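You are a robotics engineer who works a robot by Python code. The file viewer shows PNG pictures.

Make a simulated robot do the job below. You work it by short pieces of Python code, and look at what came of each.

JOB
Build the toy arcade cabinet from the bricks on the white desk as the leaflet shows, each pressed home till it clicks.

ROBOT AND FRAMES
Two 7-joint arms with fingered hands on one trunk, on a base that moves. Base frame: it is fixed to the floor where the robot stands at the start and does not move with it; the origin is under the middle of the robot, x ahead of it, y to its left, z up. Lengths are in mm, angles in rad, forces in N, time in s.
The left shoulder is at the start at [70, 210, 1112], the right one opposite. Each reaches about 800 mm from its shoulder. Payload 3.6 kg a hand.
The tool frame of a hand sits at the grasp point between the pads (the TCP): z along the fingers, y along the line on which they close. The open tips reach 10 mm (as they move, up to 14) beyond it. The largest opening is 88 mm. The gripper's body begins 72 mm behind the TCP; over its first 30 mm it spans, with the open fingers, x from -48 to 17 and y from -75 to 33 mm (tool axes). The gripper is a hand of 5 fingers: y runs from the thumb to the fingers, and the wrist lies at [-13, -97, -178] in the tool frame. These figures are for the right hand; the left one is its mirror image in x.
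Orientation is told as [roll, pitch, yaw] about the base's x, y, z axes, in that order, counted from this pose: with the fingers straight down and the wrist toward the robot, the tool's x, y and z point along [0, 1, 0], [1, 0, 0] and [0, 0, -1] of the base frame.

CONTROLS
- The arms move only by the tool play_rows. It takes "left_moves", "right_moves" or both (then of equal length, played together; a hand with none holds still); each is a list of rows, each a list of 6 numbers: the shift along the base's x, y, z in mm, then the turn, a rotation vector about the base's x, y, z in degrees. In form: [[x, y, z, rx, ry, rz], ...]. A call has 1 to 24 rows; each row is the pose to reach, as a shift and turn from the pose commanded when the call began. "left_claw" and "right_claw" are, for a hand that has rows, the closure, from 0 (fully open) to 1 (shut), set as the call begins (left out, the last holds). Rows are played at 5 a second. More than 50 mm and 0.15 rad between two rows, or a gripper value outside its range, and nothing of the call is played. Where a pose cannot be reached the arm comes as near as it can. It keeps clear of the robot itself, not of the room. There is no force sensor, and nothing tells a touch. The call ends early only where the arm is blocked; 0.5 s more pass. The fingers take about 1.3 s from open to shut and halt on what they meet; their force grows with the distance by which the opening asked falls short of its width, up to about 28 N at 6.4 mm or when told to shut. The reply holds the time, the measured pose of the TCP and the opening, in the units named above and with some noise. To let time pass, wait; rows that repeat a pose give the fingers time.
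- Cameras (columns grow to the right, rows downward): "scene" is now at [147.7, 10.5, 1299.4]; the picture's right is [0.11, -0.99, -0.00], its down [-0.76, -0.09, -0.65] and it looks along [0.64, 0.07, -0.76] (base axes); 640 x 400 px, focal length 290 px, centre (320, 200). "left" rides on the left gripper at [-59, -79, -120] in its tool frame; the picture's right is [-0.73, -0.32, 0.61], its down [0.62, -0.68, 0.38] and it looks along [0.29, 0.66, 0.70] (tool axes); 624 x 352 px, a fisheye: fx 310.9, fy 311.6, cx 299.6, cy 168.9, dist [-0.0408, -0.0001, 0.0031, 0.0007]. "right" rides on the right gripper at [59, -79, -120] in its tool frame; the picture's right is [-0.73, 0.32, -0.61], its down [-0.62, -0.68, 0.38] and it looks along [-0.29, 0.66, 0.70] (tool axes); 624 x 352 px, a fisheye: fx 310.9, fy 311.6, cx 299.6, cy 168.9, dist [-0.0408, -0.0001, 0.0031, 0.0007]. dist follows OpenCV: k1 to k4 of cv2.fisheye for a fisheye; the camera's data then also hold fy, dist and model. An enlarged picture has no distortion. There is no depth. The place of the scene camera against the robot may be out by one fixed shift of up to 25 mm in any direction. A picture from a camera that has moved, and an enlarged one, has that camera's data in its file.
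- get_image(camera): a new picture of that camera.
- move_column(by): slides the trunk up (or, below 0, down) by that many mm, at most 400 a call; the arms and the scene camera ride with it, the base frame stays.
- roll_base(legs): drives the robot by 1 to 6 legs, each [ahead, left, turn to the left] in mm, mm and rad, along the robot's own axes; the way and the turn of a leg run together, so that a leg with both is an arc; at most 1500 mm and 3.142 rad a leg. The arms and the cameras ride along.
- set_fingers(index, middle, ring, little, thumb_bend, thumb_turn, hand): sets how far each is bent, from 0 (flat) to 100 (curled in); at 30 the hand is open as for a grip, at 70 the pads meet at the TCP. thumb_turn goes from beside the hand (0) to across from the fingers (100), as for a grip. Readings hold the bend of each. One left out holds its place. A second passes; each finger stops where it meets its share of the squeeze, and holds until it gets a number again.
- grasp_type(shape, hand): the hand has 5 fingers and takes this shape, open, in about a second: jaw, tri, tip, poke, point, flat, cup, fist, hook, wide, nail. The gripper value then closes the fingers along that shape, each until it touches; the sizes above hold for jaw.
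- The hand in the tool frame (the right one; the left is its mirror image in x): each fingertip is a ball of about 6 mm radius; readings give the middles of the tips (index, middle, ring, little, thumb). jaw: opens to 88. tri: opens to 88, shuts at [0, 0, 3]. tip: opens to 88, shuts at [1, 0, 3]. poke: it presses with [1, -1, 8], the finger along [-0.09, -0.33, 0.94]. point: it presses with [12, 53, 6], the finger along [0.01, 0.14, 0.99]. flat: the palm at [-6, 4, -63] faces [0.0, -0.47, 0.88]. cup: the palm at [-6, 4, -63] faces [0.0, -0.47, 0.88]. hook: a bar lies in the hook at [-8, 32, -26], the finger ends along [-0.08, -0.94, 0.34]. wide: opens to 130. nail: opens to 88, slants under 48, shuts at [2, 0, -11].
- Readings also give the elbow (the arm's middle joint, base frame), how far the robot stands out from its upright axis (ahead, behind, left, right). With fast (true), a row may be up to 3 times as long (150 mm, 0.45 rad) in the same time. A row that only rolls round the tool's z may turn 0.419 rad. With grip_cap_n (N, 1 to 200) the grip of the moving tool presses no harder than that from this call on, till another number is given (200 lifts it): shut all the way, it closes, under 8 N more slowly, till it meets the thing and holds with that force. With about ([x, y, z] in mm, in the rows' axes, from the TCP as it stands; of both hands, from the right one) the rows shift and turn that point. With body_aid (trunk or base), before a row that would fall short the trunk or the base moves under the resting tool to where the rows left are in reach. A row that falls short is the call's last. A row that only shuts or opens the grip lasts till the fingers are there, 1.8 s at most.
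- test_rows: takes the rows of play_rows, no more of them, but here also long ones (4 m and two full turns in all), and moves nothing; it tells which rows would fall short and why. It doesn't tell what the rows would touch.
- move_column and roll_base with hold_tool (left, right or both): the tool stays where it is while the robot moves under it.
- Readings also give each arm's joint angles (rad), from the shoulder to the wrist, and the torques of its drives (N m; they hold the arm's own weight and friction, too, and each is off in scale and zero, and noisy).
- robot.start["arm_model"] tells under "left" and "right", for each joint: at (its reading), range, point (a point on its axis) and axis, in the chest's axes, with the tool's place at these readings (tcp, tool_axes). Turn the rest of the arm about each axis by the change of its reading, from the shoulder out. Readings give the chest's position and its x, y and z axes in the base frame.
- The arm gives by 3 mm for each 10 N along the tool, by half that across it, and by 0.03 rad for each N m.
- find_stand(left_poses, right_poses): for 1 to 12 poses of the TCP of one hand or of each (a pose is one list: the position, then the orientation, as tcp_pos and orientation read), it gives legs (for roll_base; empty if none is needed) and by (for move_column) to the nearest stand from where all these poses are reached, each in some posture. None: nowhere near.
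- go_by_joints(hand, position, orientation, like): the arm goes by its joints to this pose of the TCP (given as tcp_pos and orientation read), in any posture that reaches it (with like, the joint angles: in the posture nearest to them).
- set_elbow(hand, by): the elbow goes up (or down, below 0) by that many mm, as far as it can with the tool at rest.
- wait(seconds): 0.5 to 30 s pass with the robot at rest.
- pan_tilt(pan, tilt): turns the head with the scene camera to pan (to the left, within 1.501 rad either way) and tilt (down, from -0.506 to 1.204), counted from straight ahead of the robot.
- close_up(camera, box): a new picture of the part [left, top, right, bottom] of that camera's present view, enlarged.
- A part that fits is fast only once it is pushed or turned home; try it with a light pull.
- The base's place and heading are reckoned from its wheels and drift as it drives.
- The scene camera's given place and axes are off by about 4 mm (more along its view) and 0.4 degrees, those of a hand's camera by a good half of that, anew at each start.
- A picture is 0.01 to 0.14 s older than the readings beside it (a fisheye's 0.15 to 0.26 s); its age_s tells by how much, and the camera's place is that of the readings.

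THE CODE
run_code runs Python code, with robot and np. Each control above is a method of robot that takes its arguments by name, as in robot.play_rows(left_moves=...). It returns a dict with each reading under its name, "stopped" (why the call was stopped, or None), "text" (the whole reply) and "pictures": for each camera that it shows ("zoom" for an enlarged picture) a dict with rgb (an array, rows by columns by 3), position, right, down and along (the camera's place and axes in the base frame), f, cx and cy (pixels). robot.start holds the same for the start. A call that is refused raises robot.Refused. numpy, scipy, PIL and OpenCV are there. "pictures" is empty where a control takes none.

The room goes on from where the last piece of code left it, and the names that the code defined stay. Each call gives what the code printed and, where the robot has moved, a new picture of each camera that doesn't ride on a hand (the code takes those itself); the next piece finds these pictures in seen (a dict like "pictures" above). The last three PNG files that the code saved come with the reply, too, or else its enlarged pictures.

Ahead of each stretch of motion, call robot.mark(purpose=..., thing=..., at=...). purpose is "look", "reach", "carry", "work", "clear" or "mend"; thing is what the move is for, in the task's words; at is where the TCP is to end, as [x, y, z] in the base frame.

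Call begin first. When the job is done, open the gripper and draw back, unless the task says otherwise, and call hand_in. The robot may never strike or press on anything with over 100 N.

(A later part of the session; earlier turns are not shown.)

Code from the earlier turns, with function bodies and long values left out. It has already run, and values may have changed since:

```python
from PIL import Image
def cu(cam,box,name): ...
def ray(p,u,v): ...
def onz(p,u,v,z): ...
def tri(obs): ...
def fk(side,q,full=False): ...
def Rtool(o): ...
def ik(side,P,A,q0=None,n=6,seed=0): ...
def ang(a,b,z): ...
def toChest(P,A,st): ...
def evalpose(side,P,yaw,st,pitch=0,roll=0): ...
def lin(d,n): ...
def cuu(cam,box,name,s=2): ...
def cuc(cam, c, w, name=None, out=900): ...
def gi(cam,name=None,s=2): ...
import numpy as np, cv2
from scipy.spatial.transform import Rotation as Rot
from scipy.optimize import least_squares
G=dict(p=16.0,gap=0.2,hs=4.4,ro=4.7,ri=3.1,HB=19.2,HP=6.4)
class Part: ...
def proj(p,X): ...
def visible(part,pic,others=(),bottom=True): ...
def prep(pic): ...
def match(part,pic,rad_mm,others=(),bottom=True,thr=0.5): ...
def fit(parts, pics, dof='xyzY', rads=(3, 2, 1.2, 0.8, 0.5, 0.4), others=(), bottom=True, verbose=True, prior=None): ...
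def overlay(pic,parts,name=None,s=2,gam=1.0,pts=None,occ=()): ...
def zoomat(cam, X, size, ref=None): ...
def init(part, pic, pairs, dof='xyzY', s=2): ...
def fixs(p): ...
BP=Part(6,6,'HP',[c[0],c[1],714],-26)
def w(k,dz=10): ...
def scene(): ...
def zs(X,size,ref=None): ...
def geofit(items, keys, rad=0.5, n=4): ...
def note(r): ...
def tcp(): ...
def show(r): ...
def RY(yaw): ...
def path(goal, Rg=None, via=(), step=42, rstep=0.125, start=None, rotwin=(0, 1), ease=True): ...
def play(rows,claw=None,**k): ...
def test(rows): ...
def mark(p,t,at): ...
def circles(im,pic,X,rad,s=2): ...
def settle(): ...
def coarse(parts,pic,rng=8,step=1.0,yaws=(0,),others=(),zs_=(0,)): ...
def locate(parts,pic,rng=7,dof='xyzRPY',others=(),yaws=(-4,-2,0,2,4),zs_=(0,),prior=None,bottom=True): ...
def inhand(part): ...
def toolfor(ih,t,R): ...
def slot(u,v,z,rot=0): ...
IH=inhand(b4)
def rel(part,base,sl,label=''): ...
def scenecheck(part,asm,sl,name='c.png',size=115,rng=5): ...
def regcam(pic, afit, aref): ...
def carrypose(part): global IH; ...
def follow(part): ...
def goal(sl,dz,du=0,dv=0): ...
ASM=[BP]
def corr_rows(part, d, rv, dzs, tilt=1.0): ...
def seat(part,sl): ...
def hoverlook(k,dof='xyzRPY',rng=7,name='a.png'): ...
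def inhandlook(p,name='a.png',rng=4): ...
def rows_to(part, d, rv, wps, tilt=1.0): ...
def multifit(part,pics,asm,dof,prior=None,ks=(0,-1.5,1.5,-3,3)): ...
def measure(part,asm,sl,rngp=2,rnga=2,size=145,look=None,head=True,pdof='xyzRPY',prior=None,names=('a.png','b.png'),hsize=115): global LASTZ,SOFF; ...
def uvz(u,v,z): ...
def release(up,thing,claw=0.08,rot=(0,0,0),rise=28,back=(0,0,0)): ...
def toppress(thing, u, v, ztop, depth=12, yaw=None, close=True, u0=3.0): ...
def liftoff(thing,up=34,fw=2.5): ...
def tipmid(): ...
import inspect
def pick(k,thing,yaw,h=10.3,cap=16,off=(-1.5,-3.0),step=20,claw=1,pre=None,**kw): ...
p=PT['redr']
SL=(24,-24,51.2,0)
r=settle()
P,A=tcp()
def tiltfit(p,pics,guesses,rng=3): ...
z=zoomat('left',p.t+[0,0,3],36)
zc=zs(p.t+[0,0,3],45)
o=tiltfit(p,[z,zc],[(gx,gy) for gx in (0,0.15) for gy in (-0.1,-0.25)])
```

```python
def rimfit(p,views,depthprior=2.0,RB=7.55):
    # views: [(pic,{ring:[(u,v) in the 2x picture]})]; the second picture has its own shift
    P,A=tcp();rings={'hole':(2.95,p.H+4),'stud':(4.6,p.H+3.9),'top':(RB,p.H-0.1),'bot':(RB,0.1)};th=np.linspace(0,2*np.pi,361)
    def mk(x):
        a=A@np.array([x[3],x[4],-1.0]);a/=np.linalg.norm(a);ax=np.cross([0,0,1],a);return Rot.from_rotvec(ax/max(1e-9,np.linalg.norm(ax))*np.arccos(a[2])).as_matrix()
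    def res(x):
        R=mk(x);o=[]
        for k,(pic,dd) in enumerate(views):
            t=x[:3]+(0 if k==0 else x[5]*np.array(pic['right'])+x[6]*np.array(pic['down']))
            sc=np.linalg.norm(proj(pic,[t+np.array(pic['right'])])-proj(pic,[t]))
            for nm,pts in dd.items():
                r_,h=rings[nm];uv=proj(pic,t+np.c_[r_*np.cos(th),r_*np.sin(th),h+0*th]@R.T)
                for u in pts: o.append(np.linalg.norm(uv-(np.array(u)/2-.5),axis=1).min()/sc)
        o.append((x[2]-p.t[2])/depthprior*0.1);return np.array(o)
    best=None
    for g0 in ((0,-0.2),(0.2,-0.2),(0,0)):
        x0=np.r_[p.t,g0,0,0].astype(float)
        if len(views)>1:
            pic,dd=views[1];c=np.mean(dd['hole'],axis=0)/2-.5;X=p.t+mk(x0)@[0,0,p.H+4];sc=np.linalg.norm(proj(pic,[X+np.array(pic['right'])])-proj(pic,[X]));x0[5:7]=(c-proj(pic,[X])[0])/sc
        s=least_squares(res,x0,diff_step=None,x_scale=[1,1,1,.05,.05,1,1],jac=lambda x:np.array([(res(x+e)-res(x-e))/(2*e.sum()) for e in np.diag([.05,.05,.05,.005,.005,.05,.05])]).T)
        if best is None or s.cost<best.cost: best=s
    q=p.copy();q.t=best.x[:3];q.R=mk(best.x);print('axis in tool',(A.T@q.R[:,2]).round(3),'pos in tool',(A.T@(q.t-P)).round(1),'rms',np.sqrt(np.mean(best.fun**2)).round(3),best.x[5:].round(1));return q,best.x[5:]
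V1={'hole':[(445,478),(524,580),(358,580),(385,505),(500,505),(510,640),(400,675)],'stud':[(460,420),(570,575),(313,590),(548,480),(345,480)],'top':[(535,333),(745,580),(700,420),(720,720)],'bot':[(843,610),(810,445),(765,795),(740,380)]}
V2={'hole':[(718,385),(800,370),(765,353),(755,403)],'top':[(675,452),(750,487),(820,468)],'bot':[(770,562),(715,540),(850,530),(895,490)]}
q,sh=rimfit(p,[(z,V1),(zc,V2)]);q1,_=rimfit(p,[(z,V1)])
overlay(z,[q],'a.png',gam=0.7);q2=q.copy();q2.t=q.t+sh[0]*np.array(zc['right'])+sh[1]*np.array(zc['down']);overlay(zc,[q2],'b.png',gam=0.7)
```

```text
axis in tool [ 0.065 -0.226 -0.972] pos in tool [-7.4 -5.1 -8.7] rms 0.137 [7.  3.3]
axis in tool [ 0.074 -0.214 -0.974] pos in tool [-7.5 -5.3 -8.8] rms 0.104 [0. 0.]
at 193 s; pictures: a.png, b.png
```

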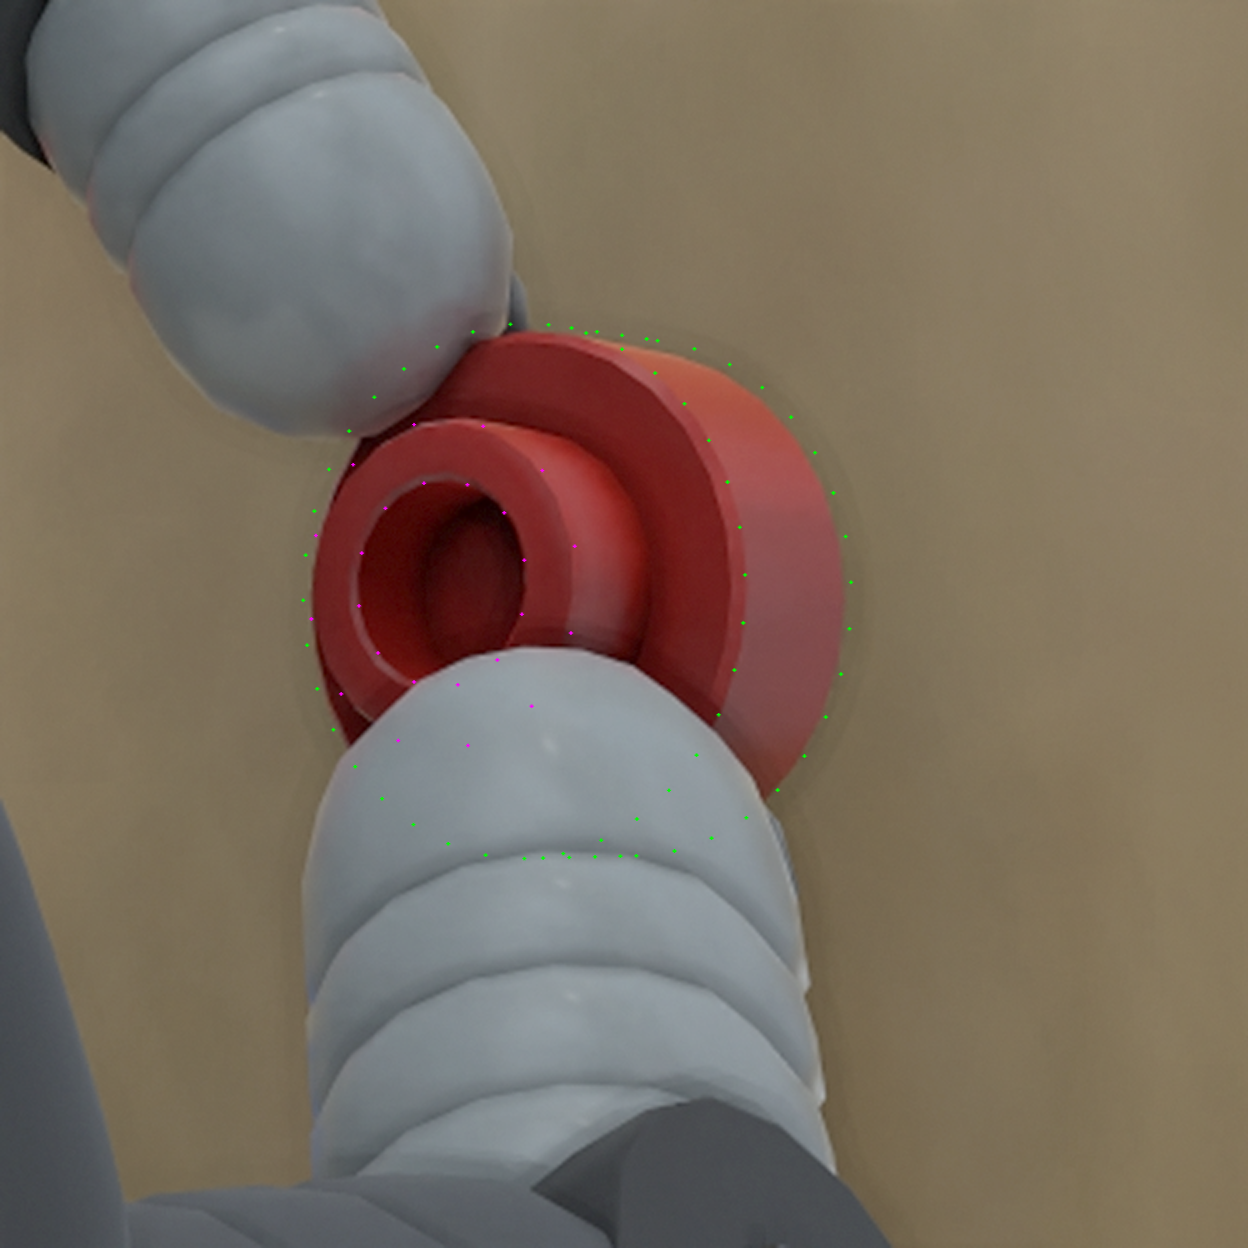

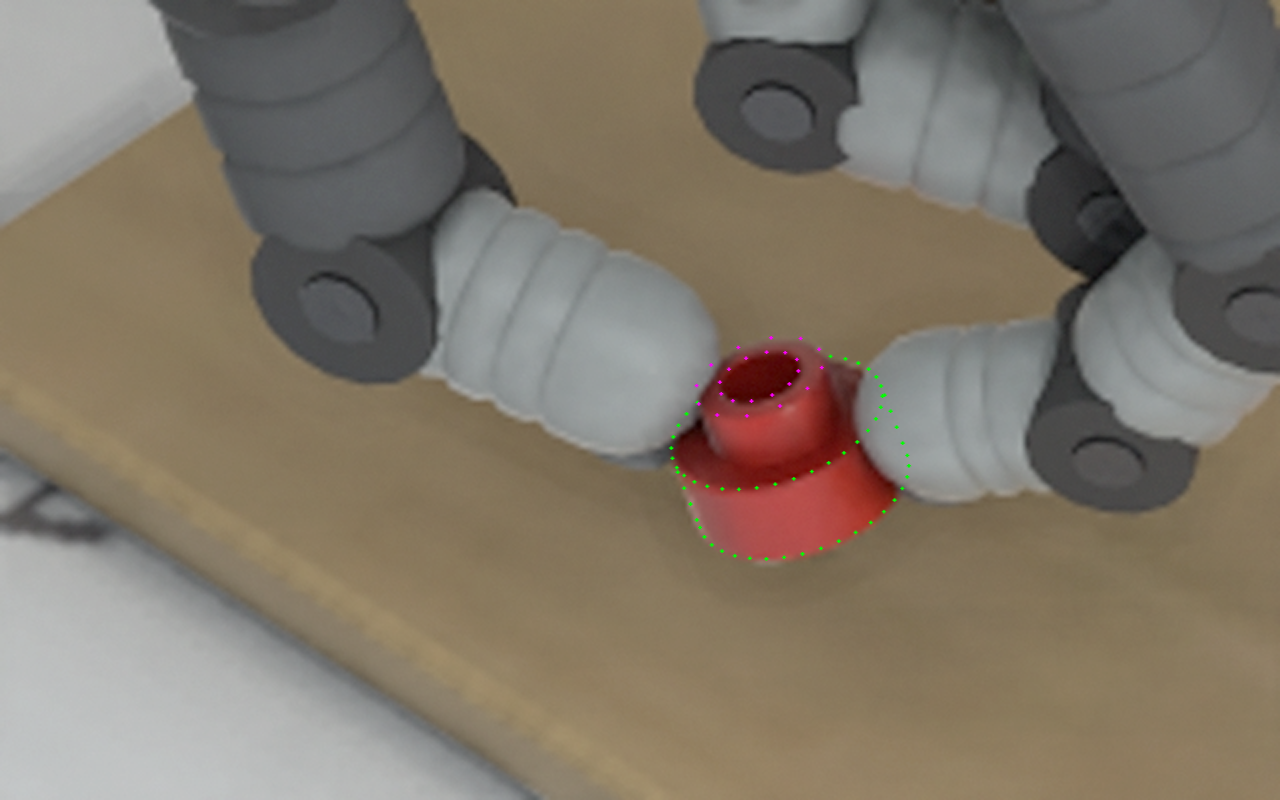

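```python
p.t,p.R=q.t.copy(),q.R.copy();carrypose(p)
def levelgoal(sl,yaw,dz,du=0,dv=0):
    A0=RY(yaw);a=A0@IH[1][:,2];ax=np.cross(a,[0,0,1]);Rl=Rot.from_rotvec(ax/max(1e-9,np.linalg.norm(ax))*np.arccos(np.clip(a[2],-1,1))).as_matrix();A=Rl@A0
    return slot(sl[0]+du,sl[1]+dv,sl[2]+dz)[0]-A@IH[0],A
g,A=levelgoal(SL,-26,15);P,_=tcp();print(g)
mark('carry','red round plate',levelgoal(SL,-26,0)[0])
rows=path(g,A,via=[P+[-14,-3,22],[900,-38,786],g+[10,-1,9]],rotwin=(0.05,0.9),step=20,rstep=0.09);print(len(rows))
if test(rows):
    r=play(rows);settle();follow(p)
    H=gi('left');zh=zoomat('left',BP.t+uvz(0,-14,40),135,H);locate(ASM,zh,rng=4,others=[p],yaws=(0,));overlay(zh,ASM+[p],'c.png',gam=0.7)
    z=zoomat('left',p.t+[0,0,0],40,H);overlay(z,[p],'a.png',gam=0.7)
    zc=zs(p.t+[0,0,-8],70);Image.fromarray(zc['rgb']).resize((1280,800),Image.BICUBIC).save('b.png');rel(p,BP,SL)
```

```text
[843.54608327 -41.26719074 771.66127503]
12
every row is in reach
left fingertips at the last pose, as now bent (base frame): [[853.0, -49.0, 779.0], [854.0, -41.0, 817.0], [859.0, -29.0, 826.0], [864.0, -20.0, 830.0], [833.0, -39.0, 784.0]]
stop None tcp [844.6, -41.3, 770.5] [0.069, 0.228, -0.448] w 9.6 elbow [583.1, 35.7, 1160.6] chest z 991.0
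  q [0.583, 2.349, -1.22, 2.4, 1.669, -0.4, -0.031] tau [0.02, 7.45, 5.3, -1.81, -0.06, 0.39, 0.07]
  tips [[-3.0, 9.6, -11.3], [6.9, -2.1, -45.9], [21.2, -5.4, -54.2], [30.2, -4.7, -57.8], [-2.2, -13.7, -11.2]]
fit pos [826.26 -14.36 715.71] yaw,pitch,roll [-26.81  -0.13   0.09] inl 0.79 med 0.074 N 1196 sd [0.03 0.04 0.07 0.04 0.04 0.03]
 off u,v,z [ 1.93  0.3  12.6 ] rot about u,v,z [ 0.08  0.11 68.45]
at 197 s; pictures: scene, c.png, a.png, b.png
```

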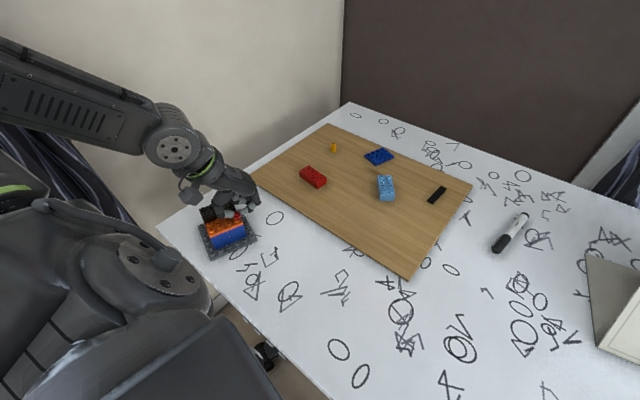

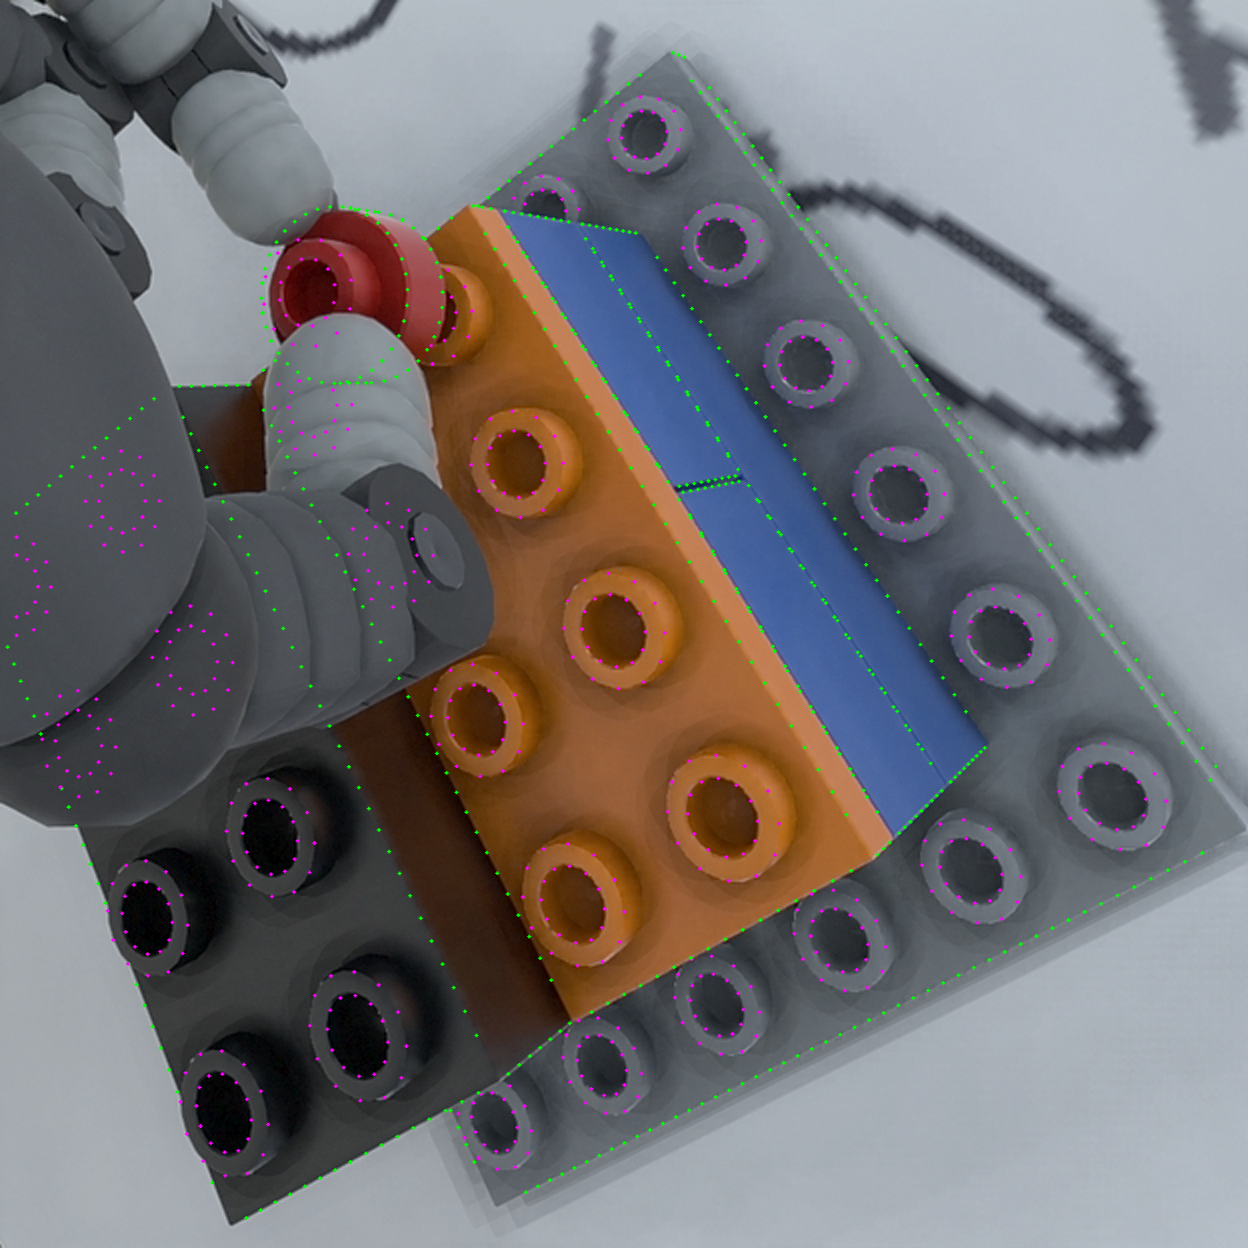

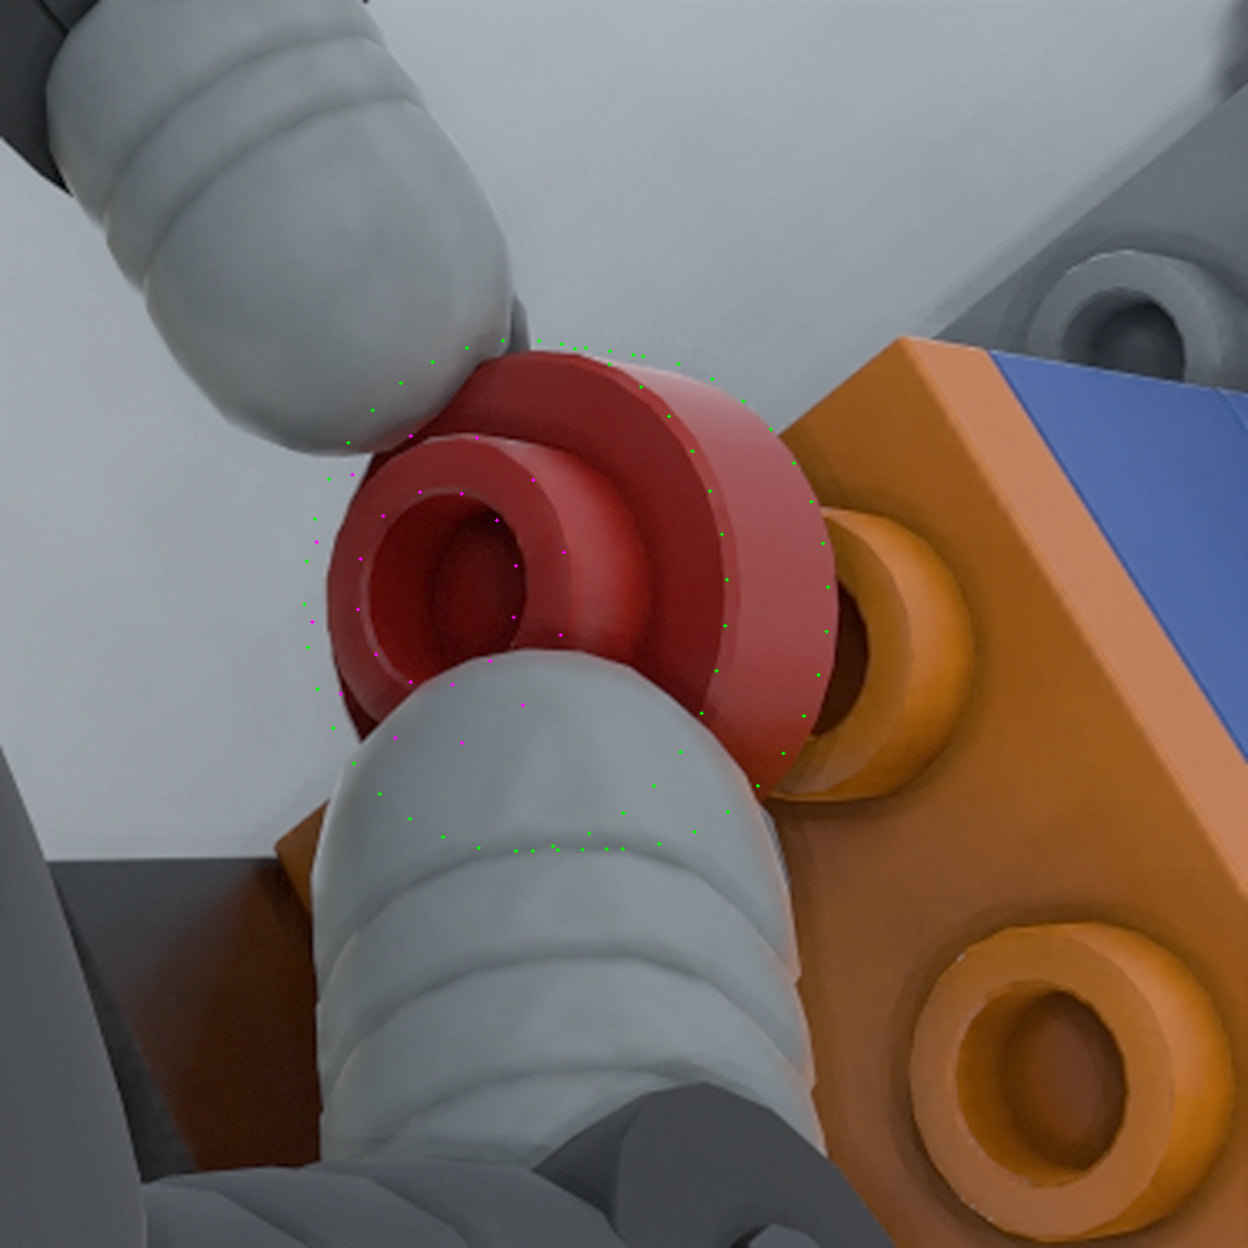

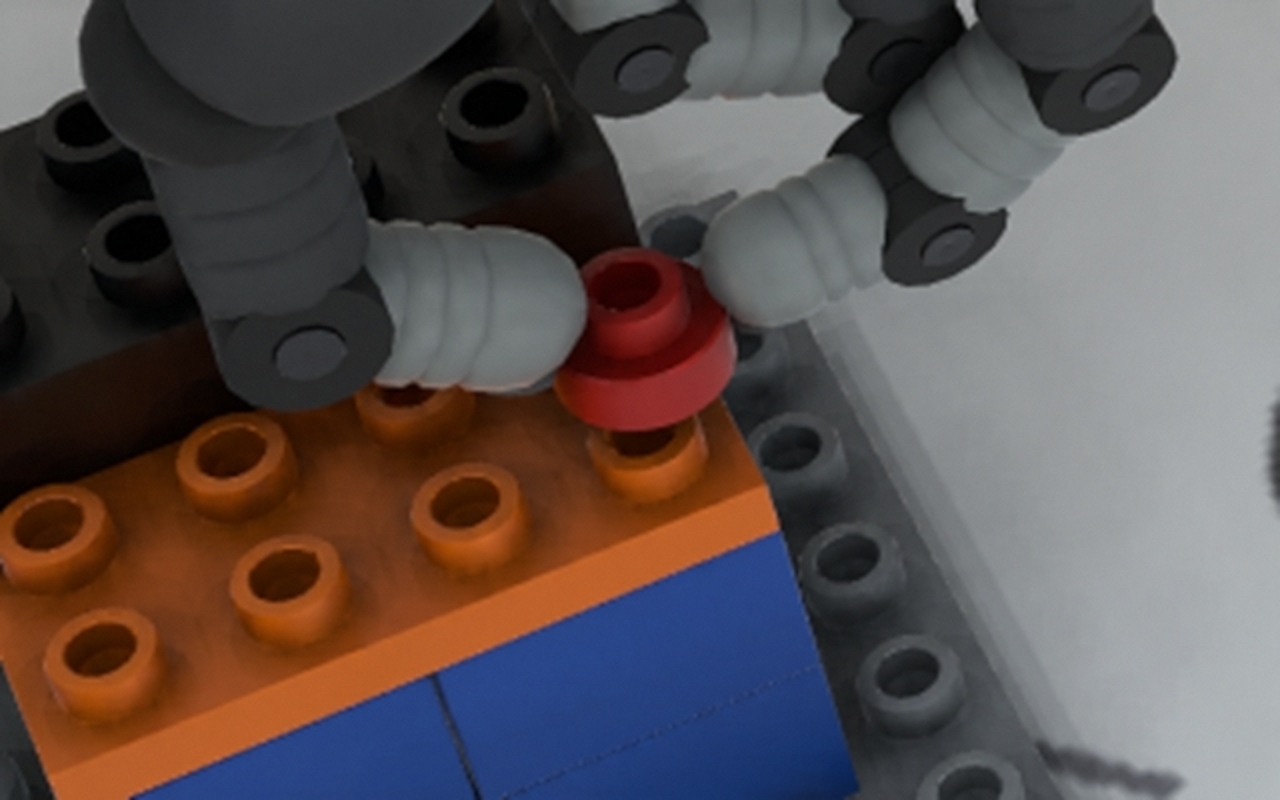

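```python
_half=vars(Part)['half'];print(type(_half))
Part.half=property(lambda s:np.array([7.55,7.55]) if s.round else _half.fget(s))
def unyaw(p):
    a=p.R[:,2];b=BP.R[:,2];ax=np.cross(b,a);p.R=Rot.from_rotvec(ax/max(1e-9,np.linalg.norm(ax))*np.arccos(np.clip(a@b,-1,1))).as_matrix()@BP.R
def mround(p,SL,rngp=2,look=None,size=135,show_=True,**k):
    unyaw(p);d,rv=measure(p,ASM,SL,rngp=rngp,pdof='xyzRP',look=look if look is not None else BP.t+uvz(0,-14,40),size=size,names=('c.png','c.png'),**k)
    unyaw(p);d,rv=rel(p,BP,SL);rv[2]=0
    overlay(LASTZ[1],[p]+ASM,'a.png',gam=0.7)
    zc=LASTZ[2];im=Image.open('c.png')
    overlay(zc,ASM+[p],'b.png',gam=0.7);u,v=proj(zc,[p.t])[0]*2;Image.open('b.png').crop((int(u-200),int(v-200),int(u+200),int(v+150))).resize((1200,1050),Image.BICUBIC).save('b.png')
    return d,rv
d,rv=mround(p,SL)
```

```text
<class 'property'>
fit pos [826.29 -14.36 715.69] yaw,pitch,roll [-26.82  -0.16   0.09] inl 0.78 med 0.077 N 1199 sd [0.03 0.04 0.08 0.04 0.04 0.03]
head inl 0.73 [ 1.1 -0.6 -2.9]
joint pos [838.57 -46.76 777.65] yaw,pitch,roll [-26.85   4.7   -1.31] inl 0.77 med 0.081
=> off u,v,z [ 1.75  0.72 10.72] rot about u,v,z [-1.4   4.86  0.02]
 off u,v,z [ 1.75  0.72 10.72] rot about u,v,z [-1.4   4.86  0.  ]
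at 197 s; pictures: c.png, a.png, b.png
```

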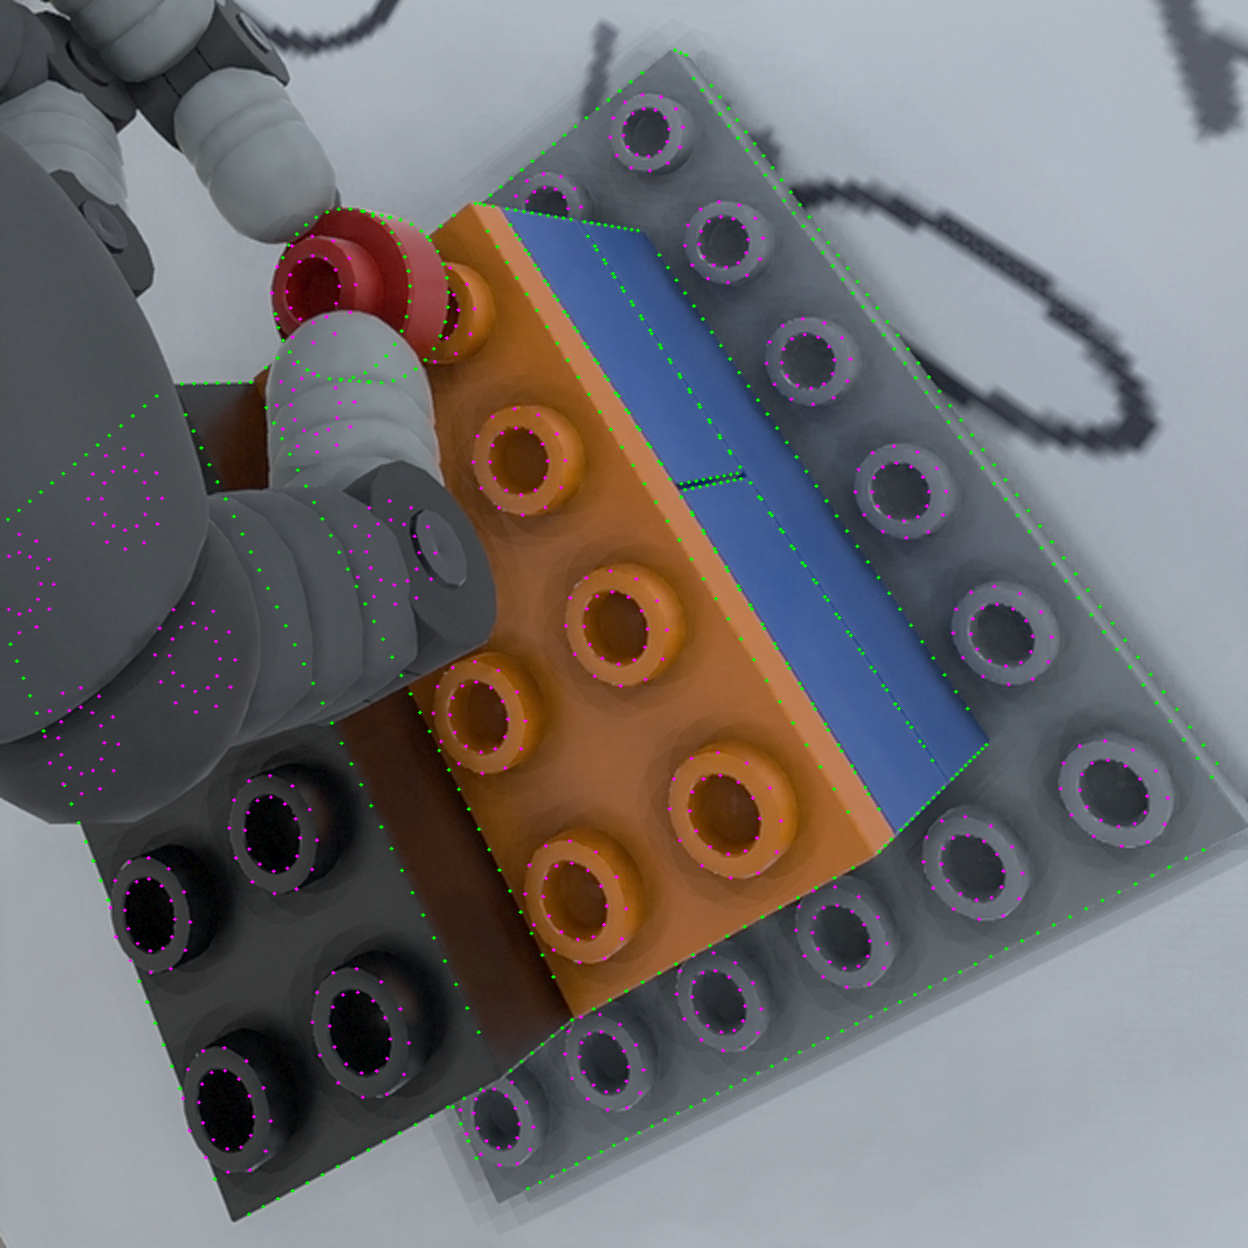

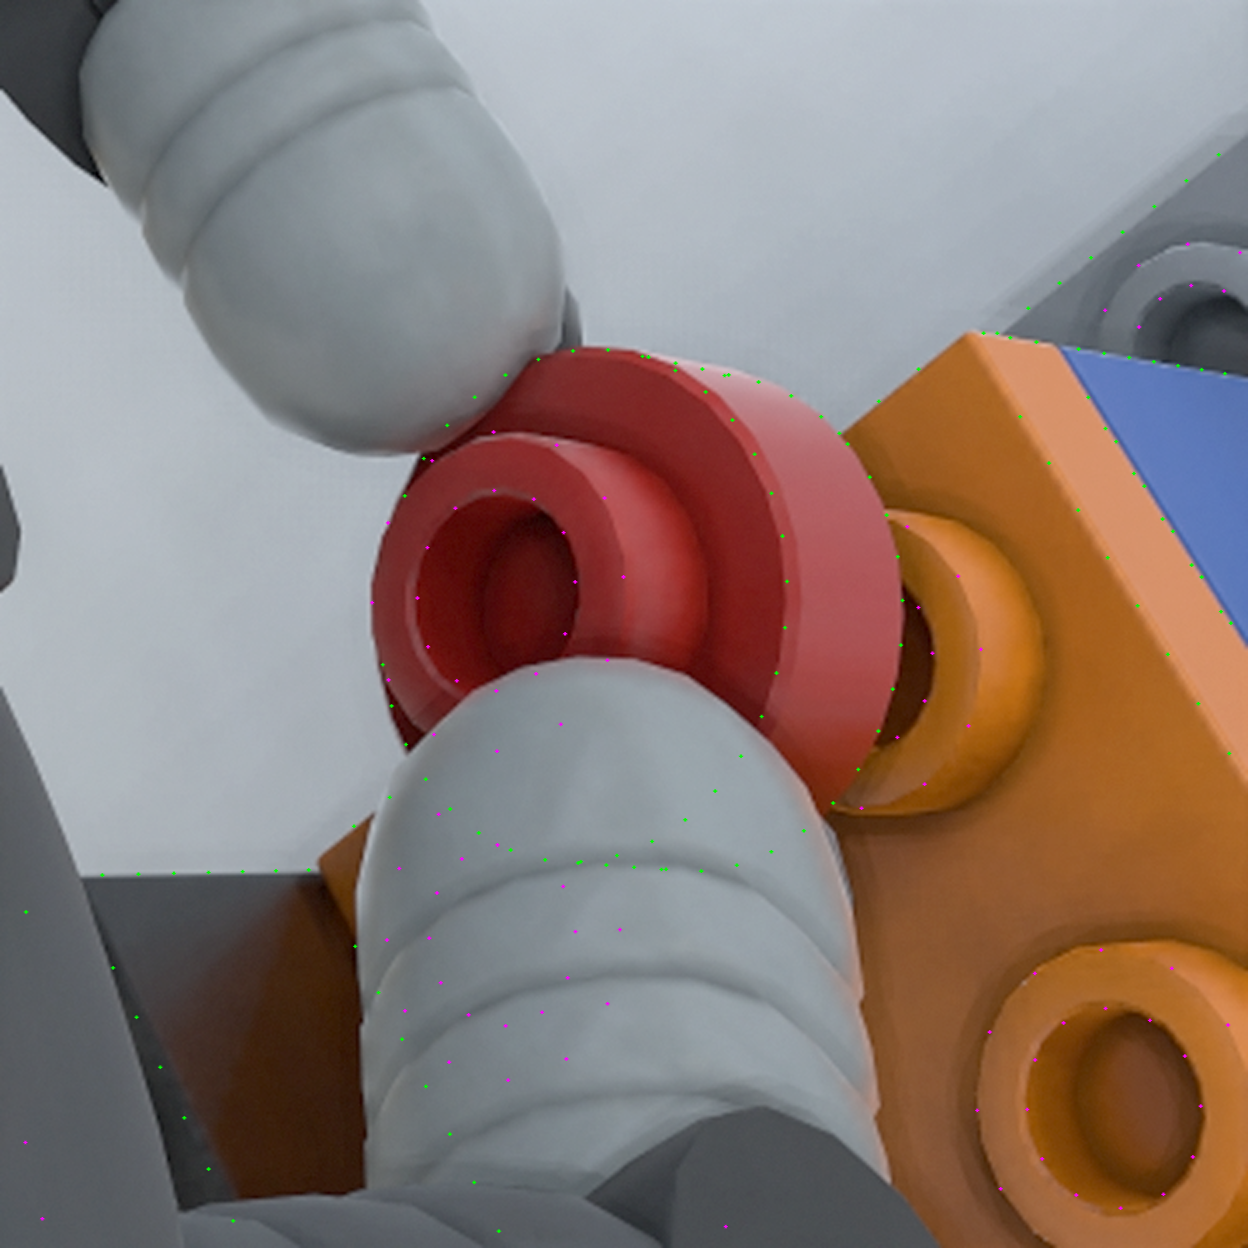

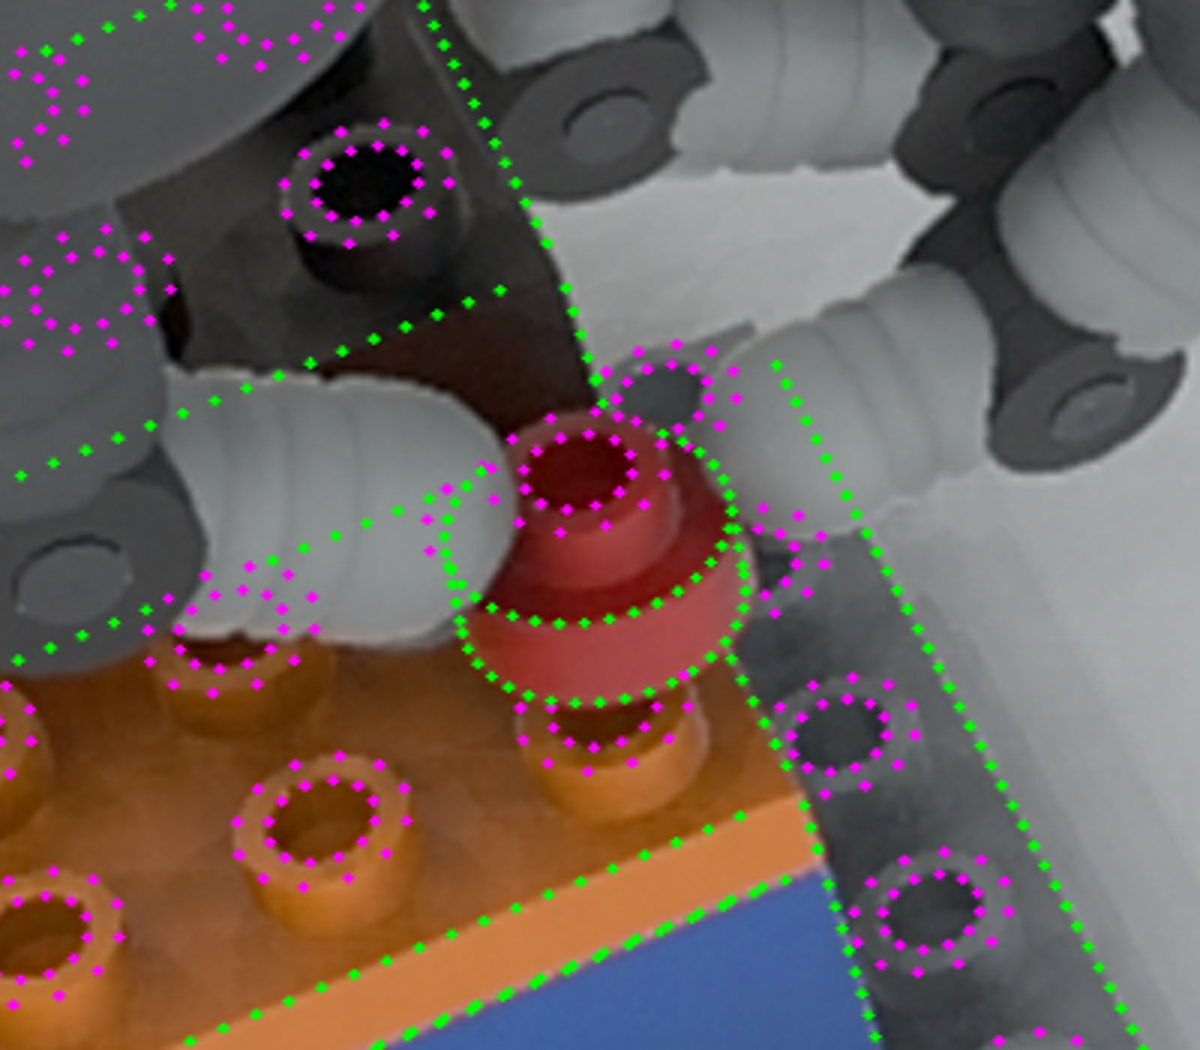

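```python
carrypose(p)
rows=rows_to(p,d,rv,[(0.2,0.1,8),(0,0,5.3)],tilt=0.75)
r=play(rows);settle();follow(p)
d,rv=mround(p,SL)
```

```text
stop None tcp [843.7, -41.3, 765.7] [0.082, 0.164, -0.445] w 9.3 elbow [579.0, 36.4, 1159.3] chest z 991.0
  q [0.597, 2.363, -1.29, 2.421, 1.564, -0.298, 0.017] tau [0.26, 7.88, 4.77, -1.59, -0.03, 0.49, 0.11]
  tips [[-3.0, 8.6, -10.1], [6.9, -2.1, -45.9], [21.2, -5.4, -54.2], [30.2, -4.7, -57.8], [-2.2, -13.7, -11.2]]
fit pos [826.25 -14.04 714.29] yaw,pitch,roll [-26.86  -0.21   0.14] inl 0.78 med 0.081 N 1204 sd [0.04 0.04 0.07 0.04 0.05 0.04]
head inl 0.70 [ 1.2 -0.9 -1.5]
joint pos [837.38 -46.62 770.87] yaw,pitch,roll [-26.84  -0.36  -1.29] inl 0.81 med 0.065
=> off u,v,z [0.86 0.1  5.35] rot about u,v,z [-1.43 -0.15  0.02]
 off u,v,z [0.86 0.1  5.35] rot about u,v,z [-1.43 -0.15 -0.  ]
at 198 s; pictures: scene, c.png, a.png, b.png
```

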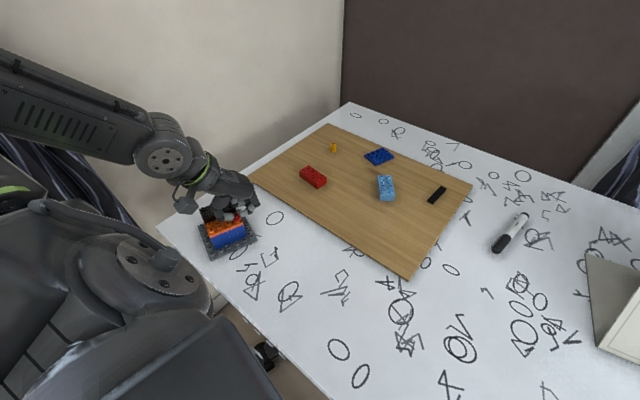

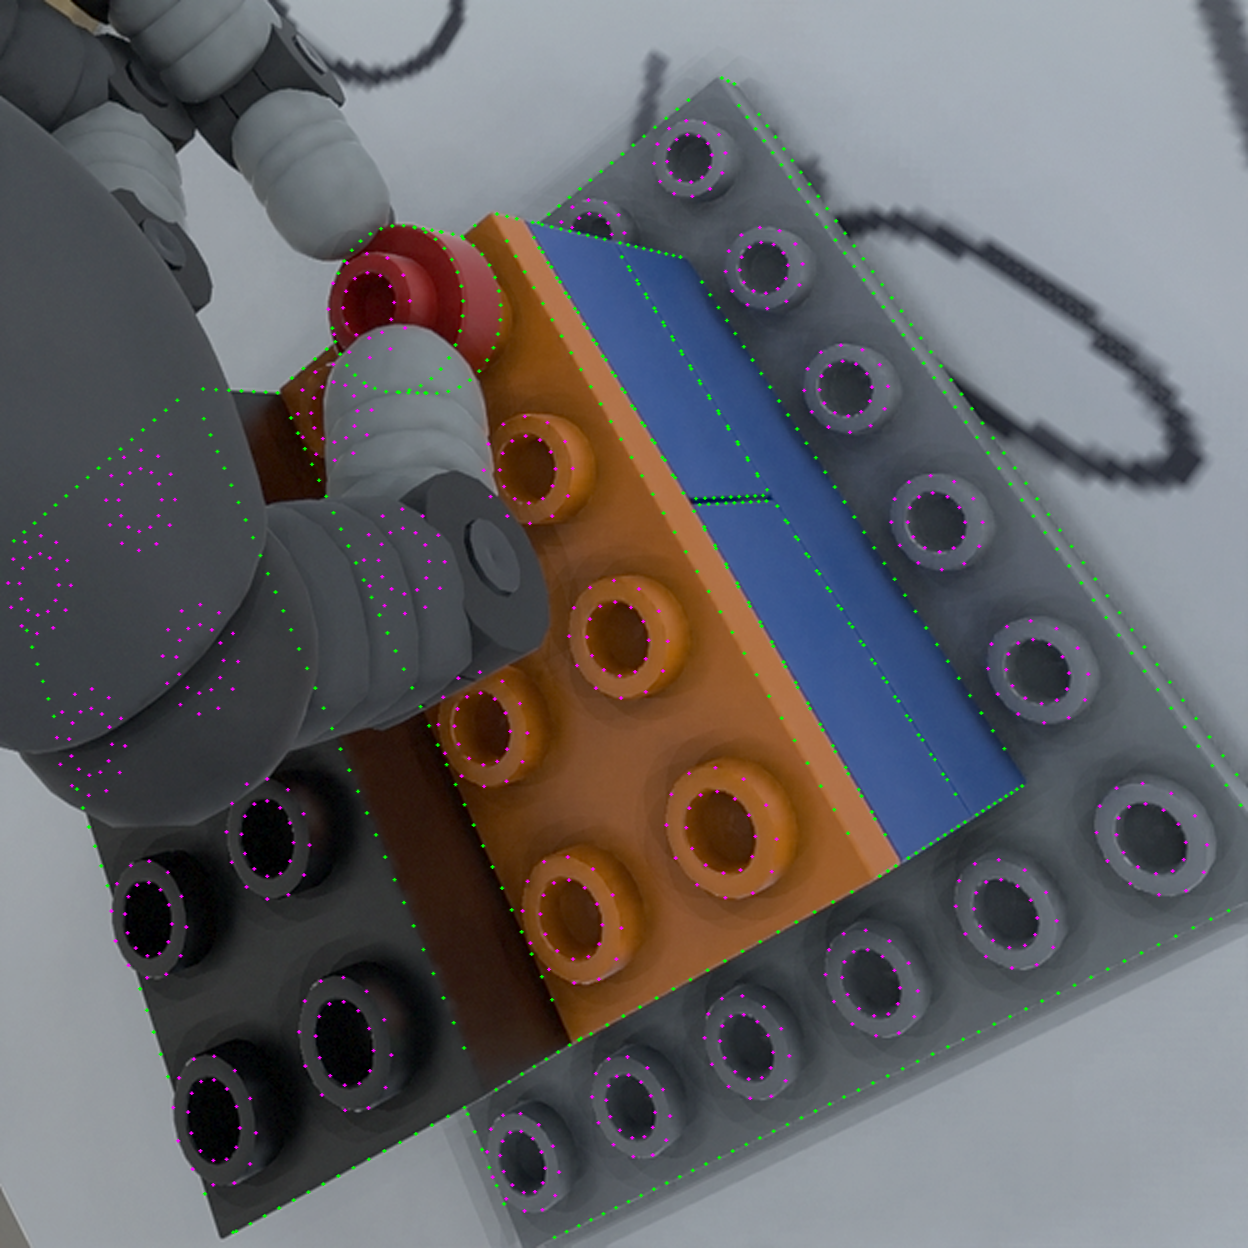

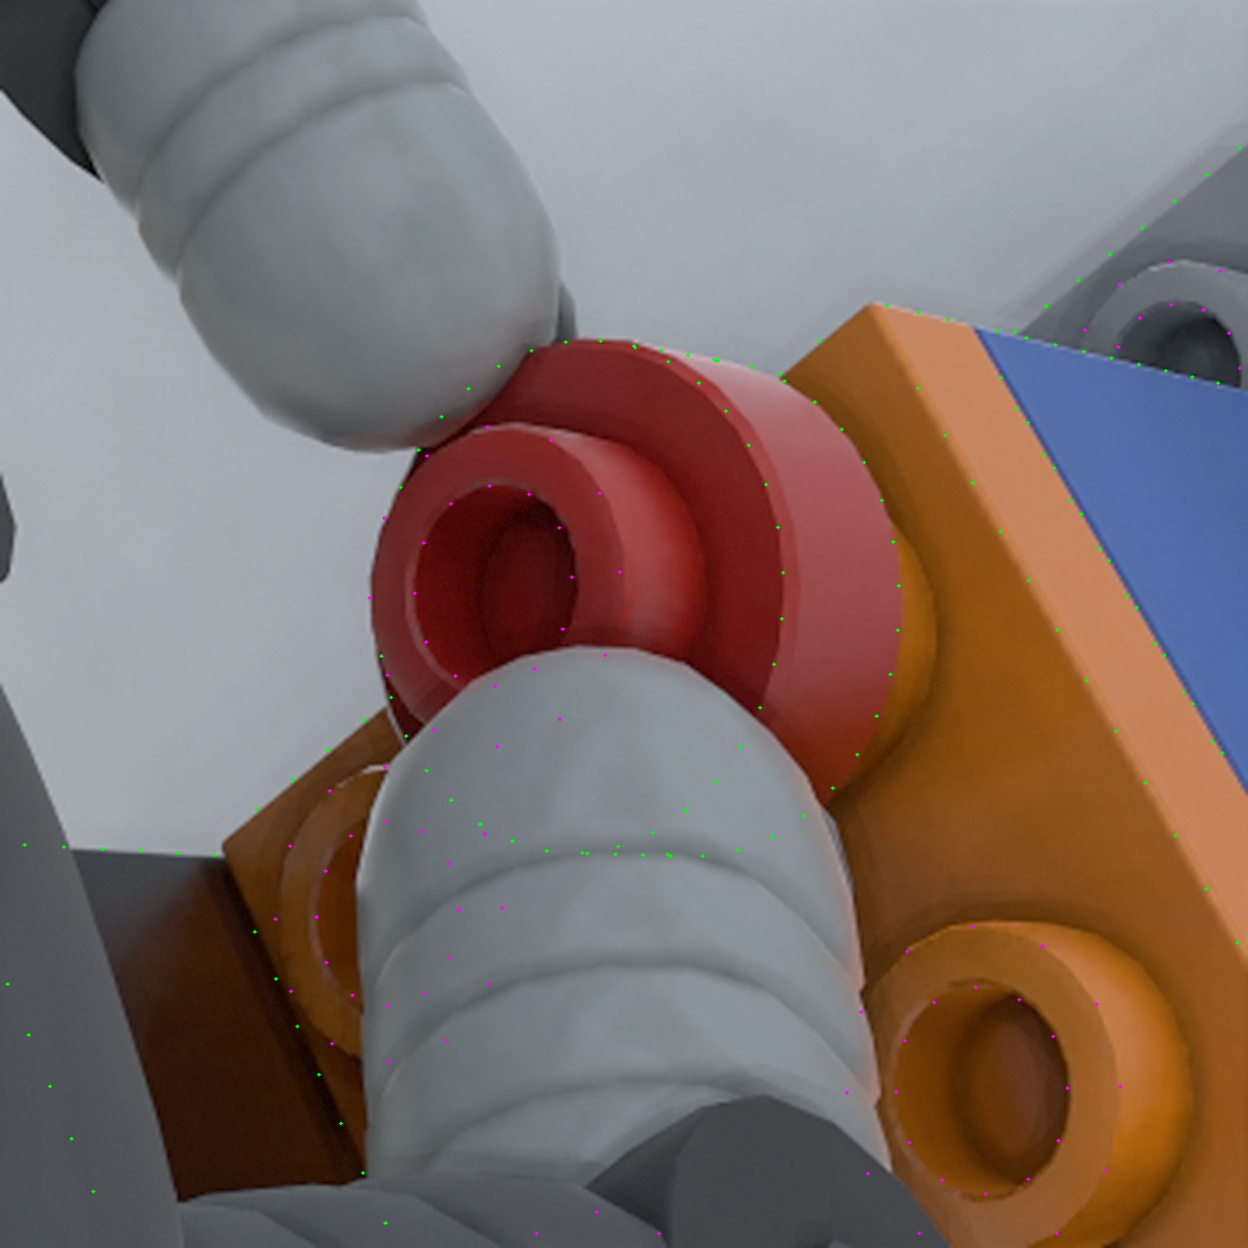

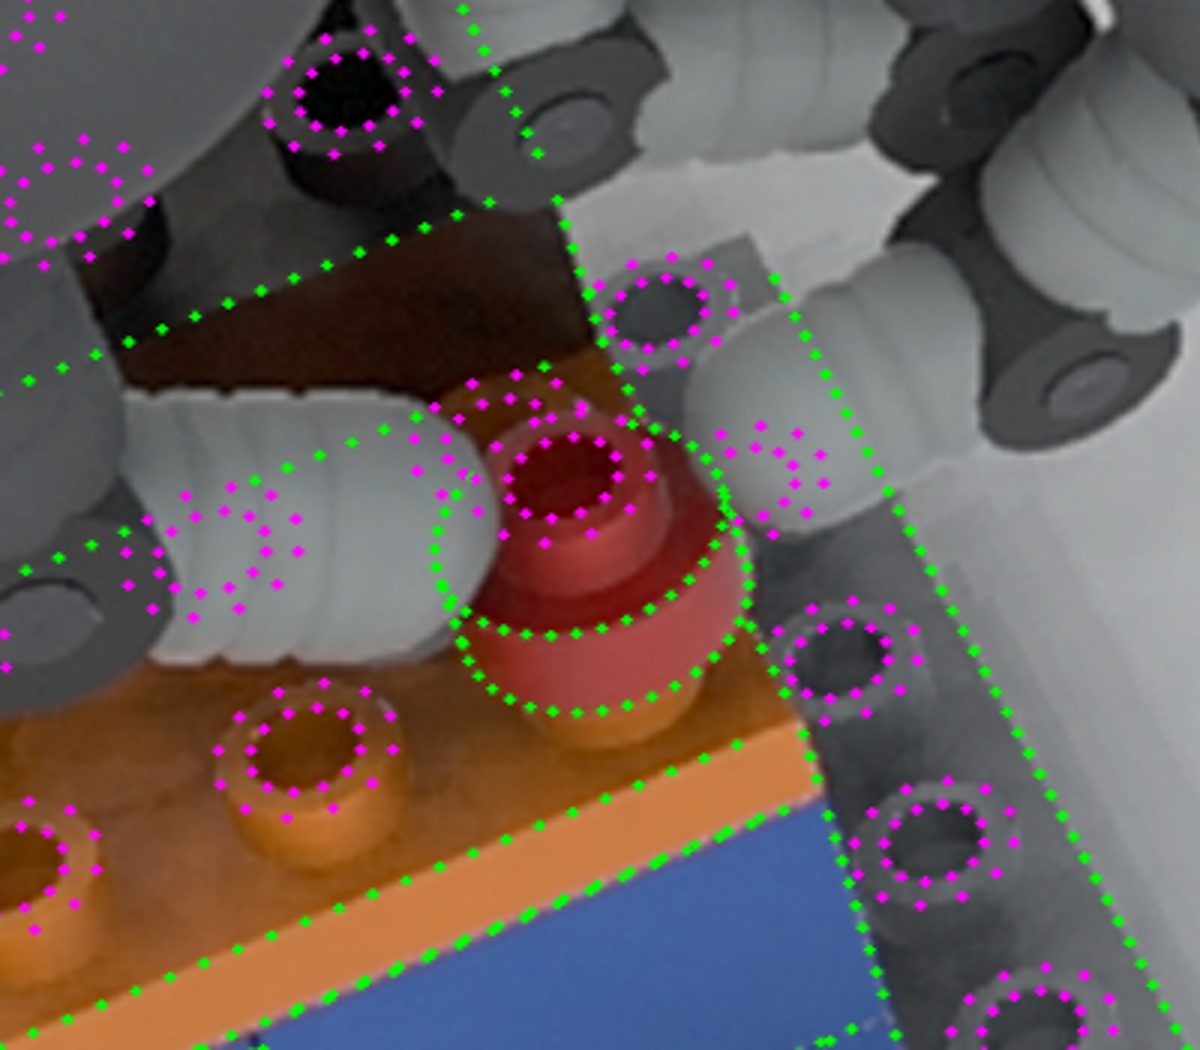

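```python
carrypose(p)
rows=rows_to(p,d,rv,[(-0.1,0,4.9),(-0.1,0,3.4),(-0.1,0,2.0)],tilt=0.5)
r=play(rows);settle();follow(p)
d,rv=mround(p,SL)
```

```text
stop None tcp [842.9, -41.6, 762.7] [0.098, 0.168, -0.444] w 9.9 elbow [581.4, 37.6, 1161.0] chest z 991.9
  q [0.59, 2.356, -1.295, 2.426, 1.475, -0.295, 0.096] tau [-0.04, 6.23, 4.52, -1.18, -0.02, 0.49, 0.07]
  tips [[-3.5, 8.8, -11.6], [6.9, -2.1, -45.9], [21.2, -5.4, -54.2], [30.2, -4.7, -57.8], [-2.2, -13.7, -11.2]]
fit pos [825.45 -12.99 715.07] yaw,pitch,roll [-26.93  -0.17   0.18] inl 0.77 med 0.085 N 1204 sd [0.03 0.04 0.07 0.04 0.05 0.04]
head inl 0.70 [ 1.9 -1.7 -2.3]
joint pos [835.62 -45.7  768.5 ] yaw,pitch,roll [-26.89   0.53  -3.51] inl 0.80 med 0.078
=> off u,v,z [ 0.04 -0.39  2.23] rot about u,v,z [-3.69  0.7   0.05]
 off u,v,z [ 0.04 -0.39  2.23] rot about u,v,z [-3.69  0.7   0.  ]
at 200 s; pictures: scene, c.png, a.png, b.png
```

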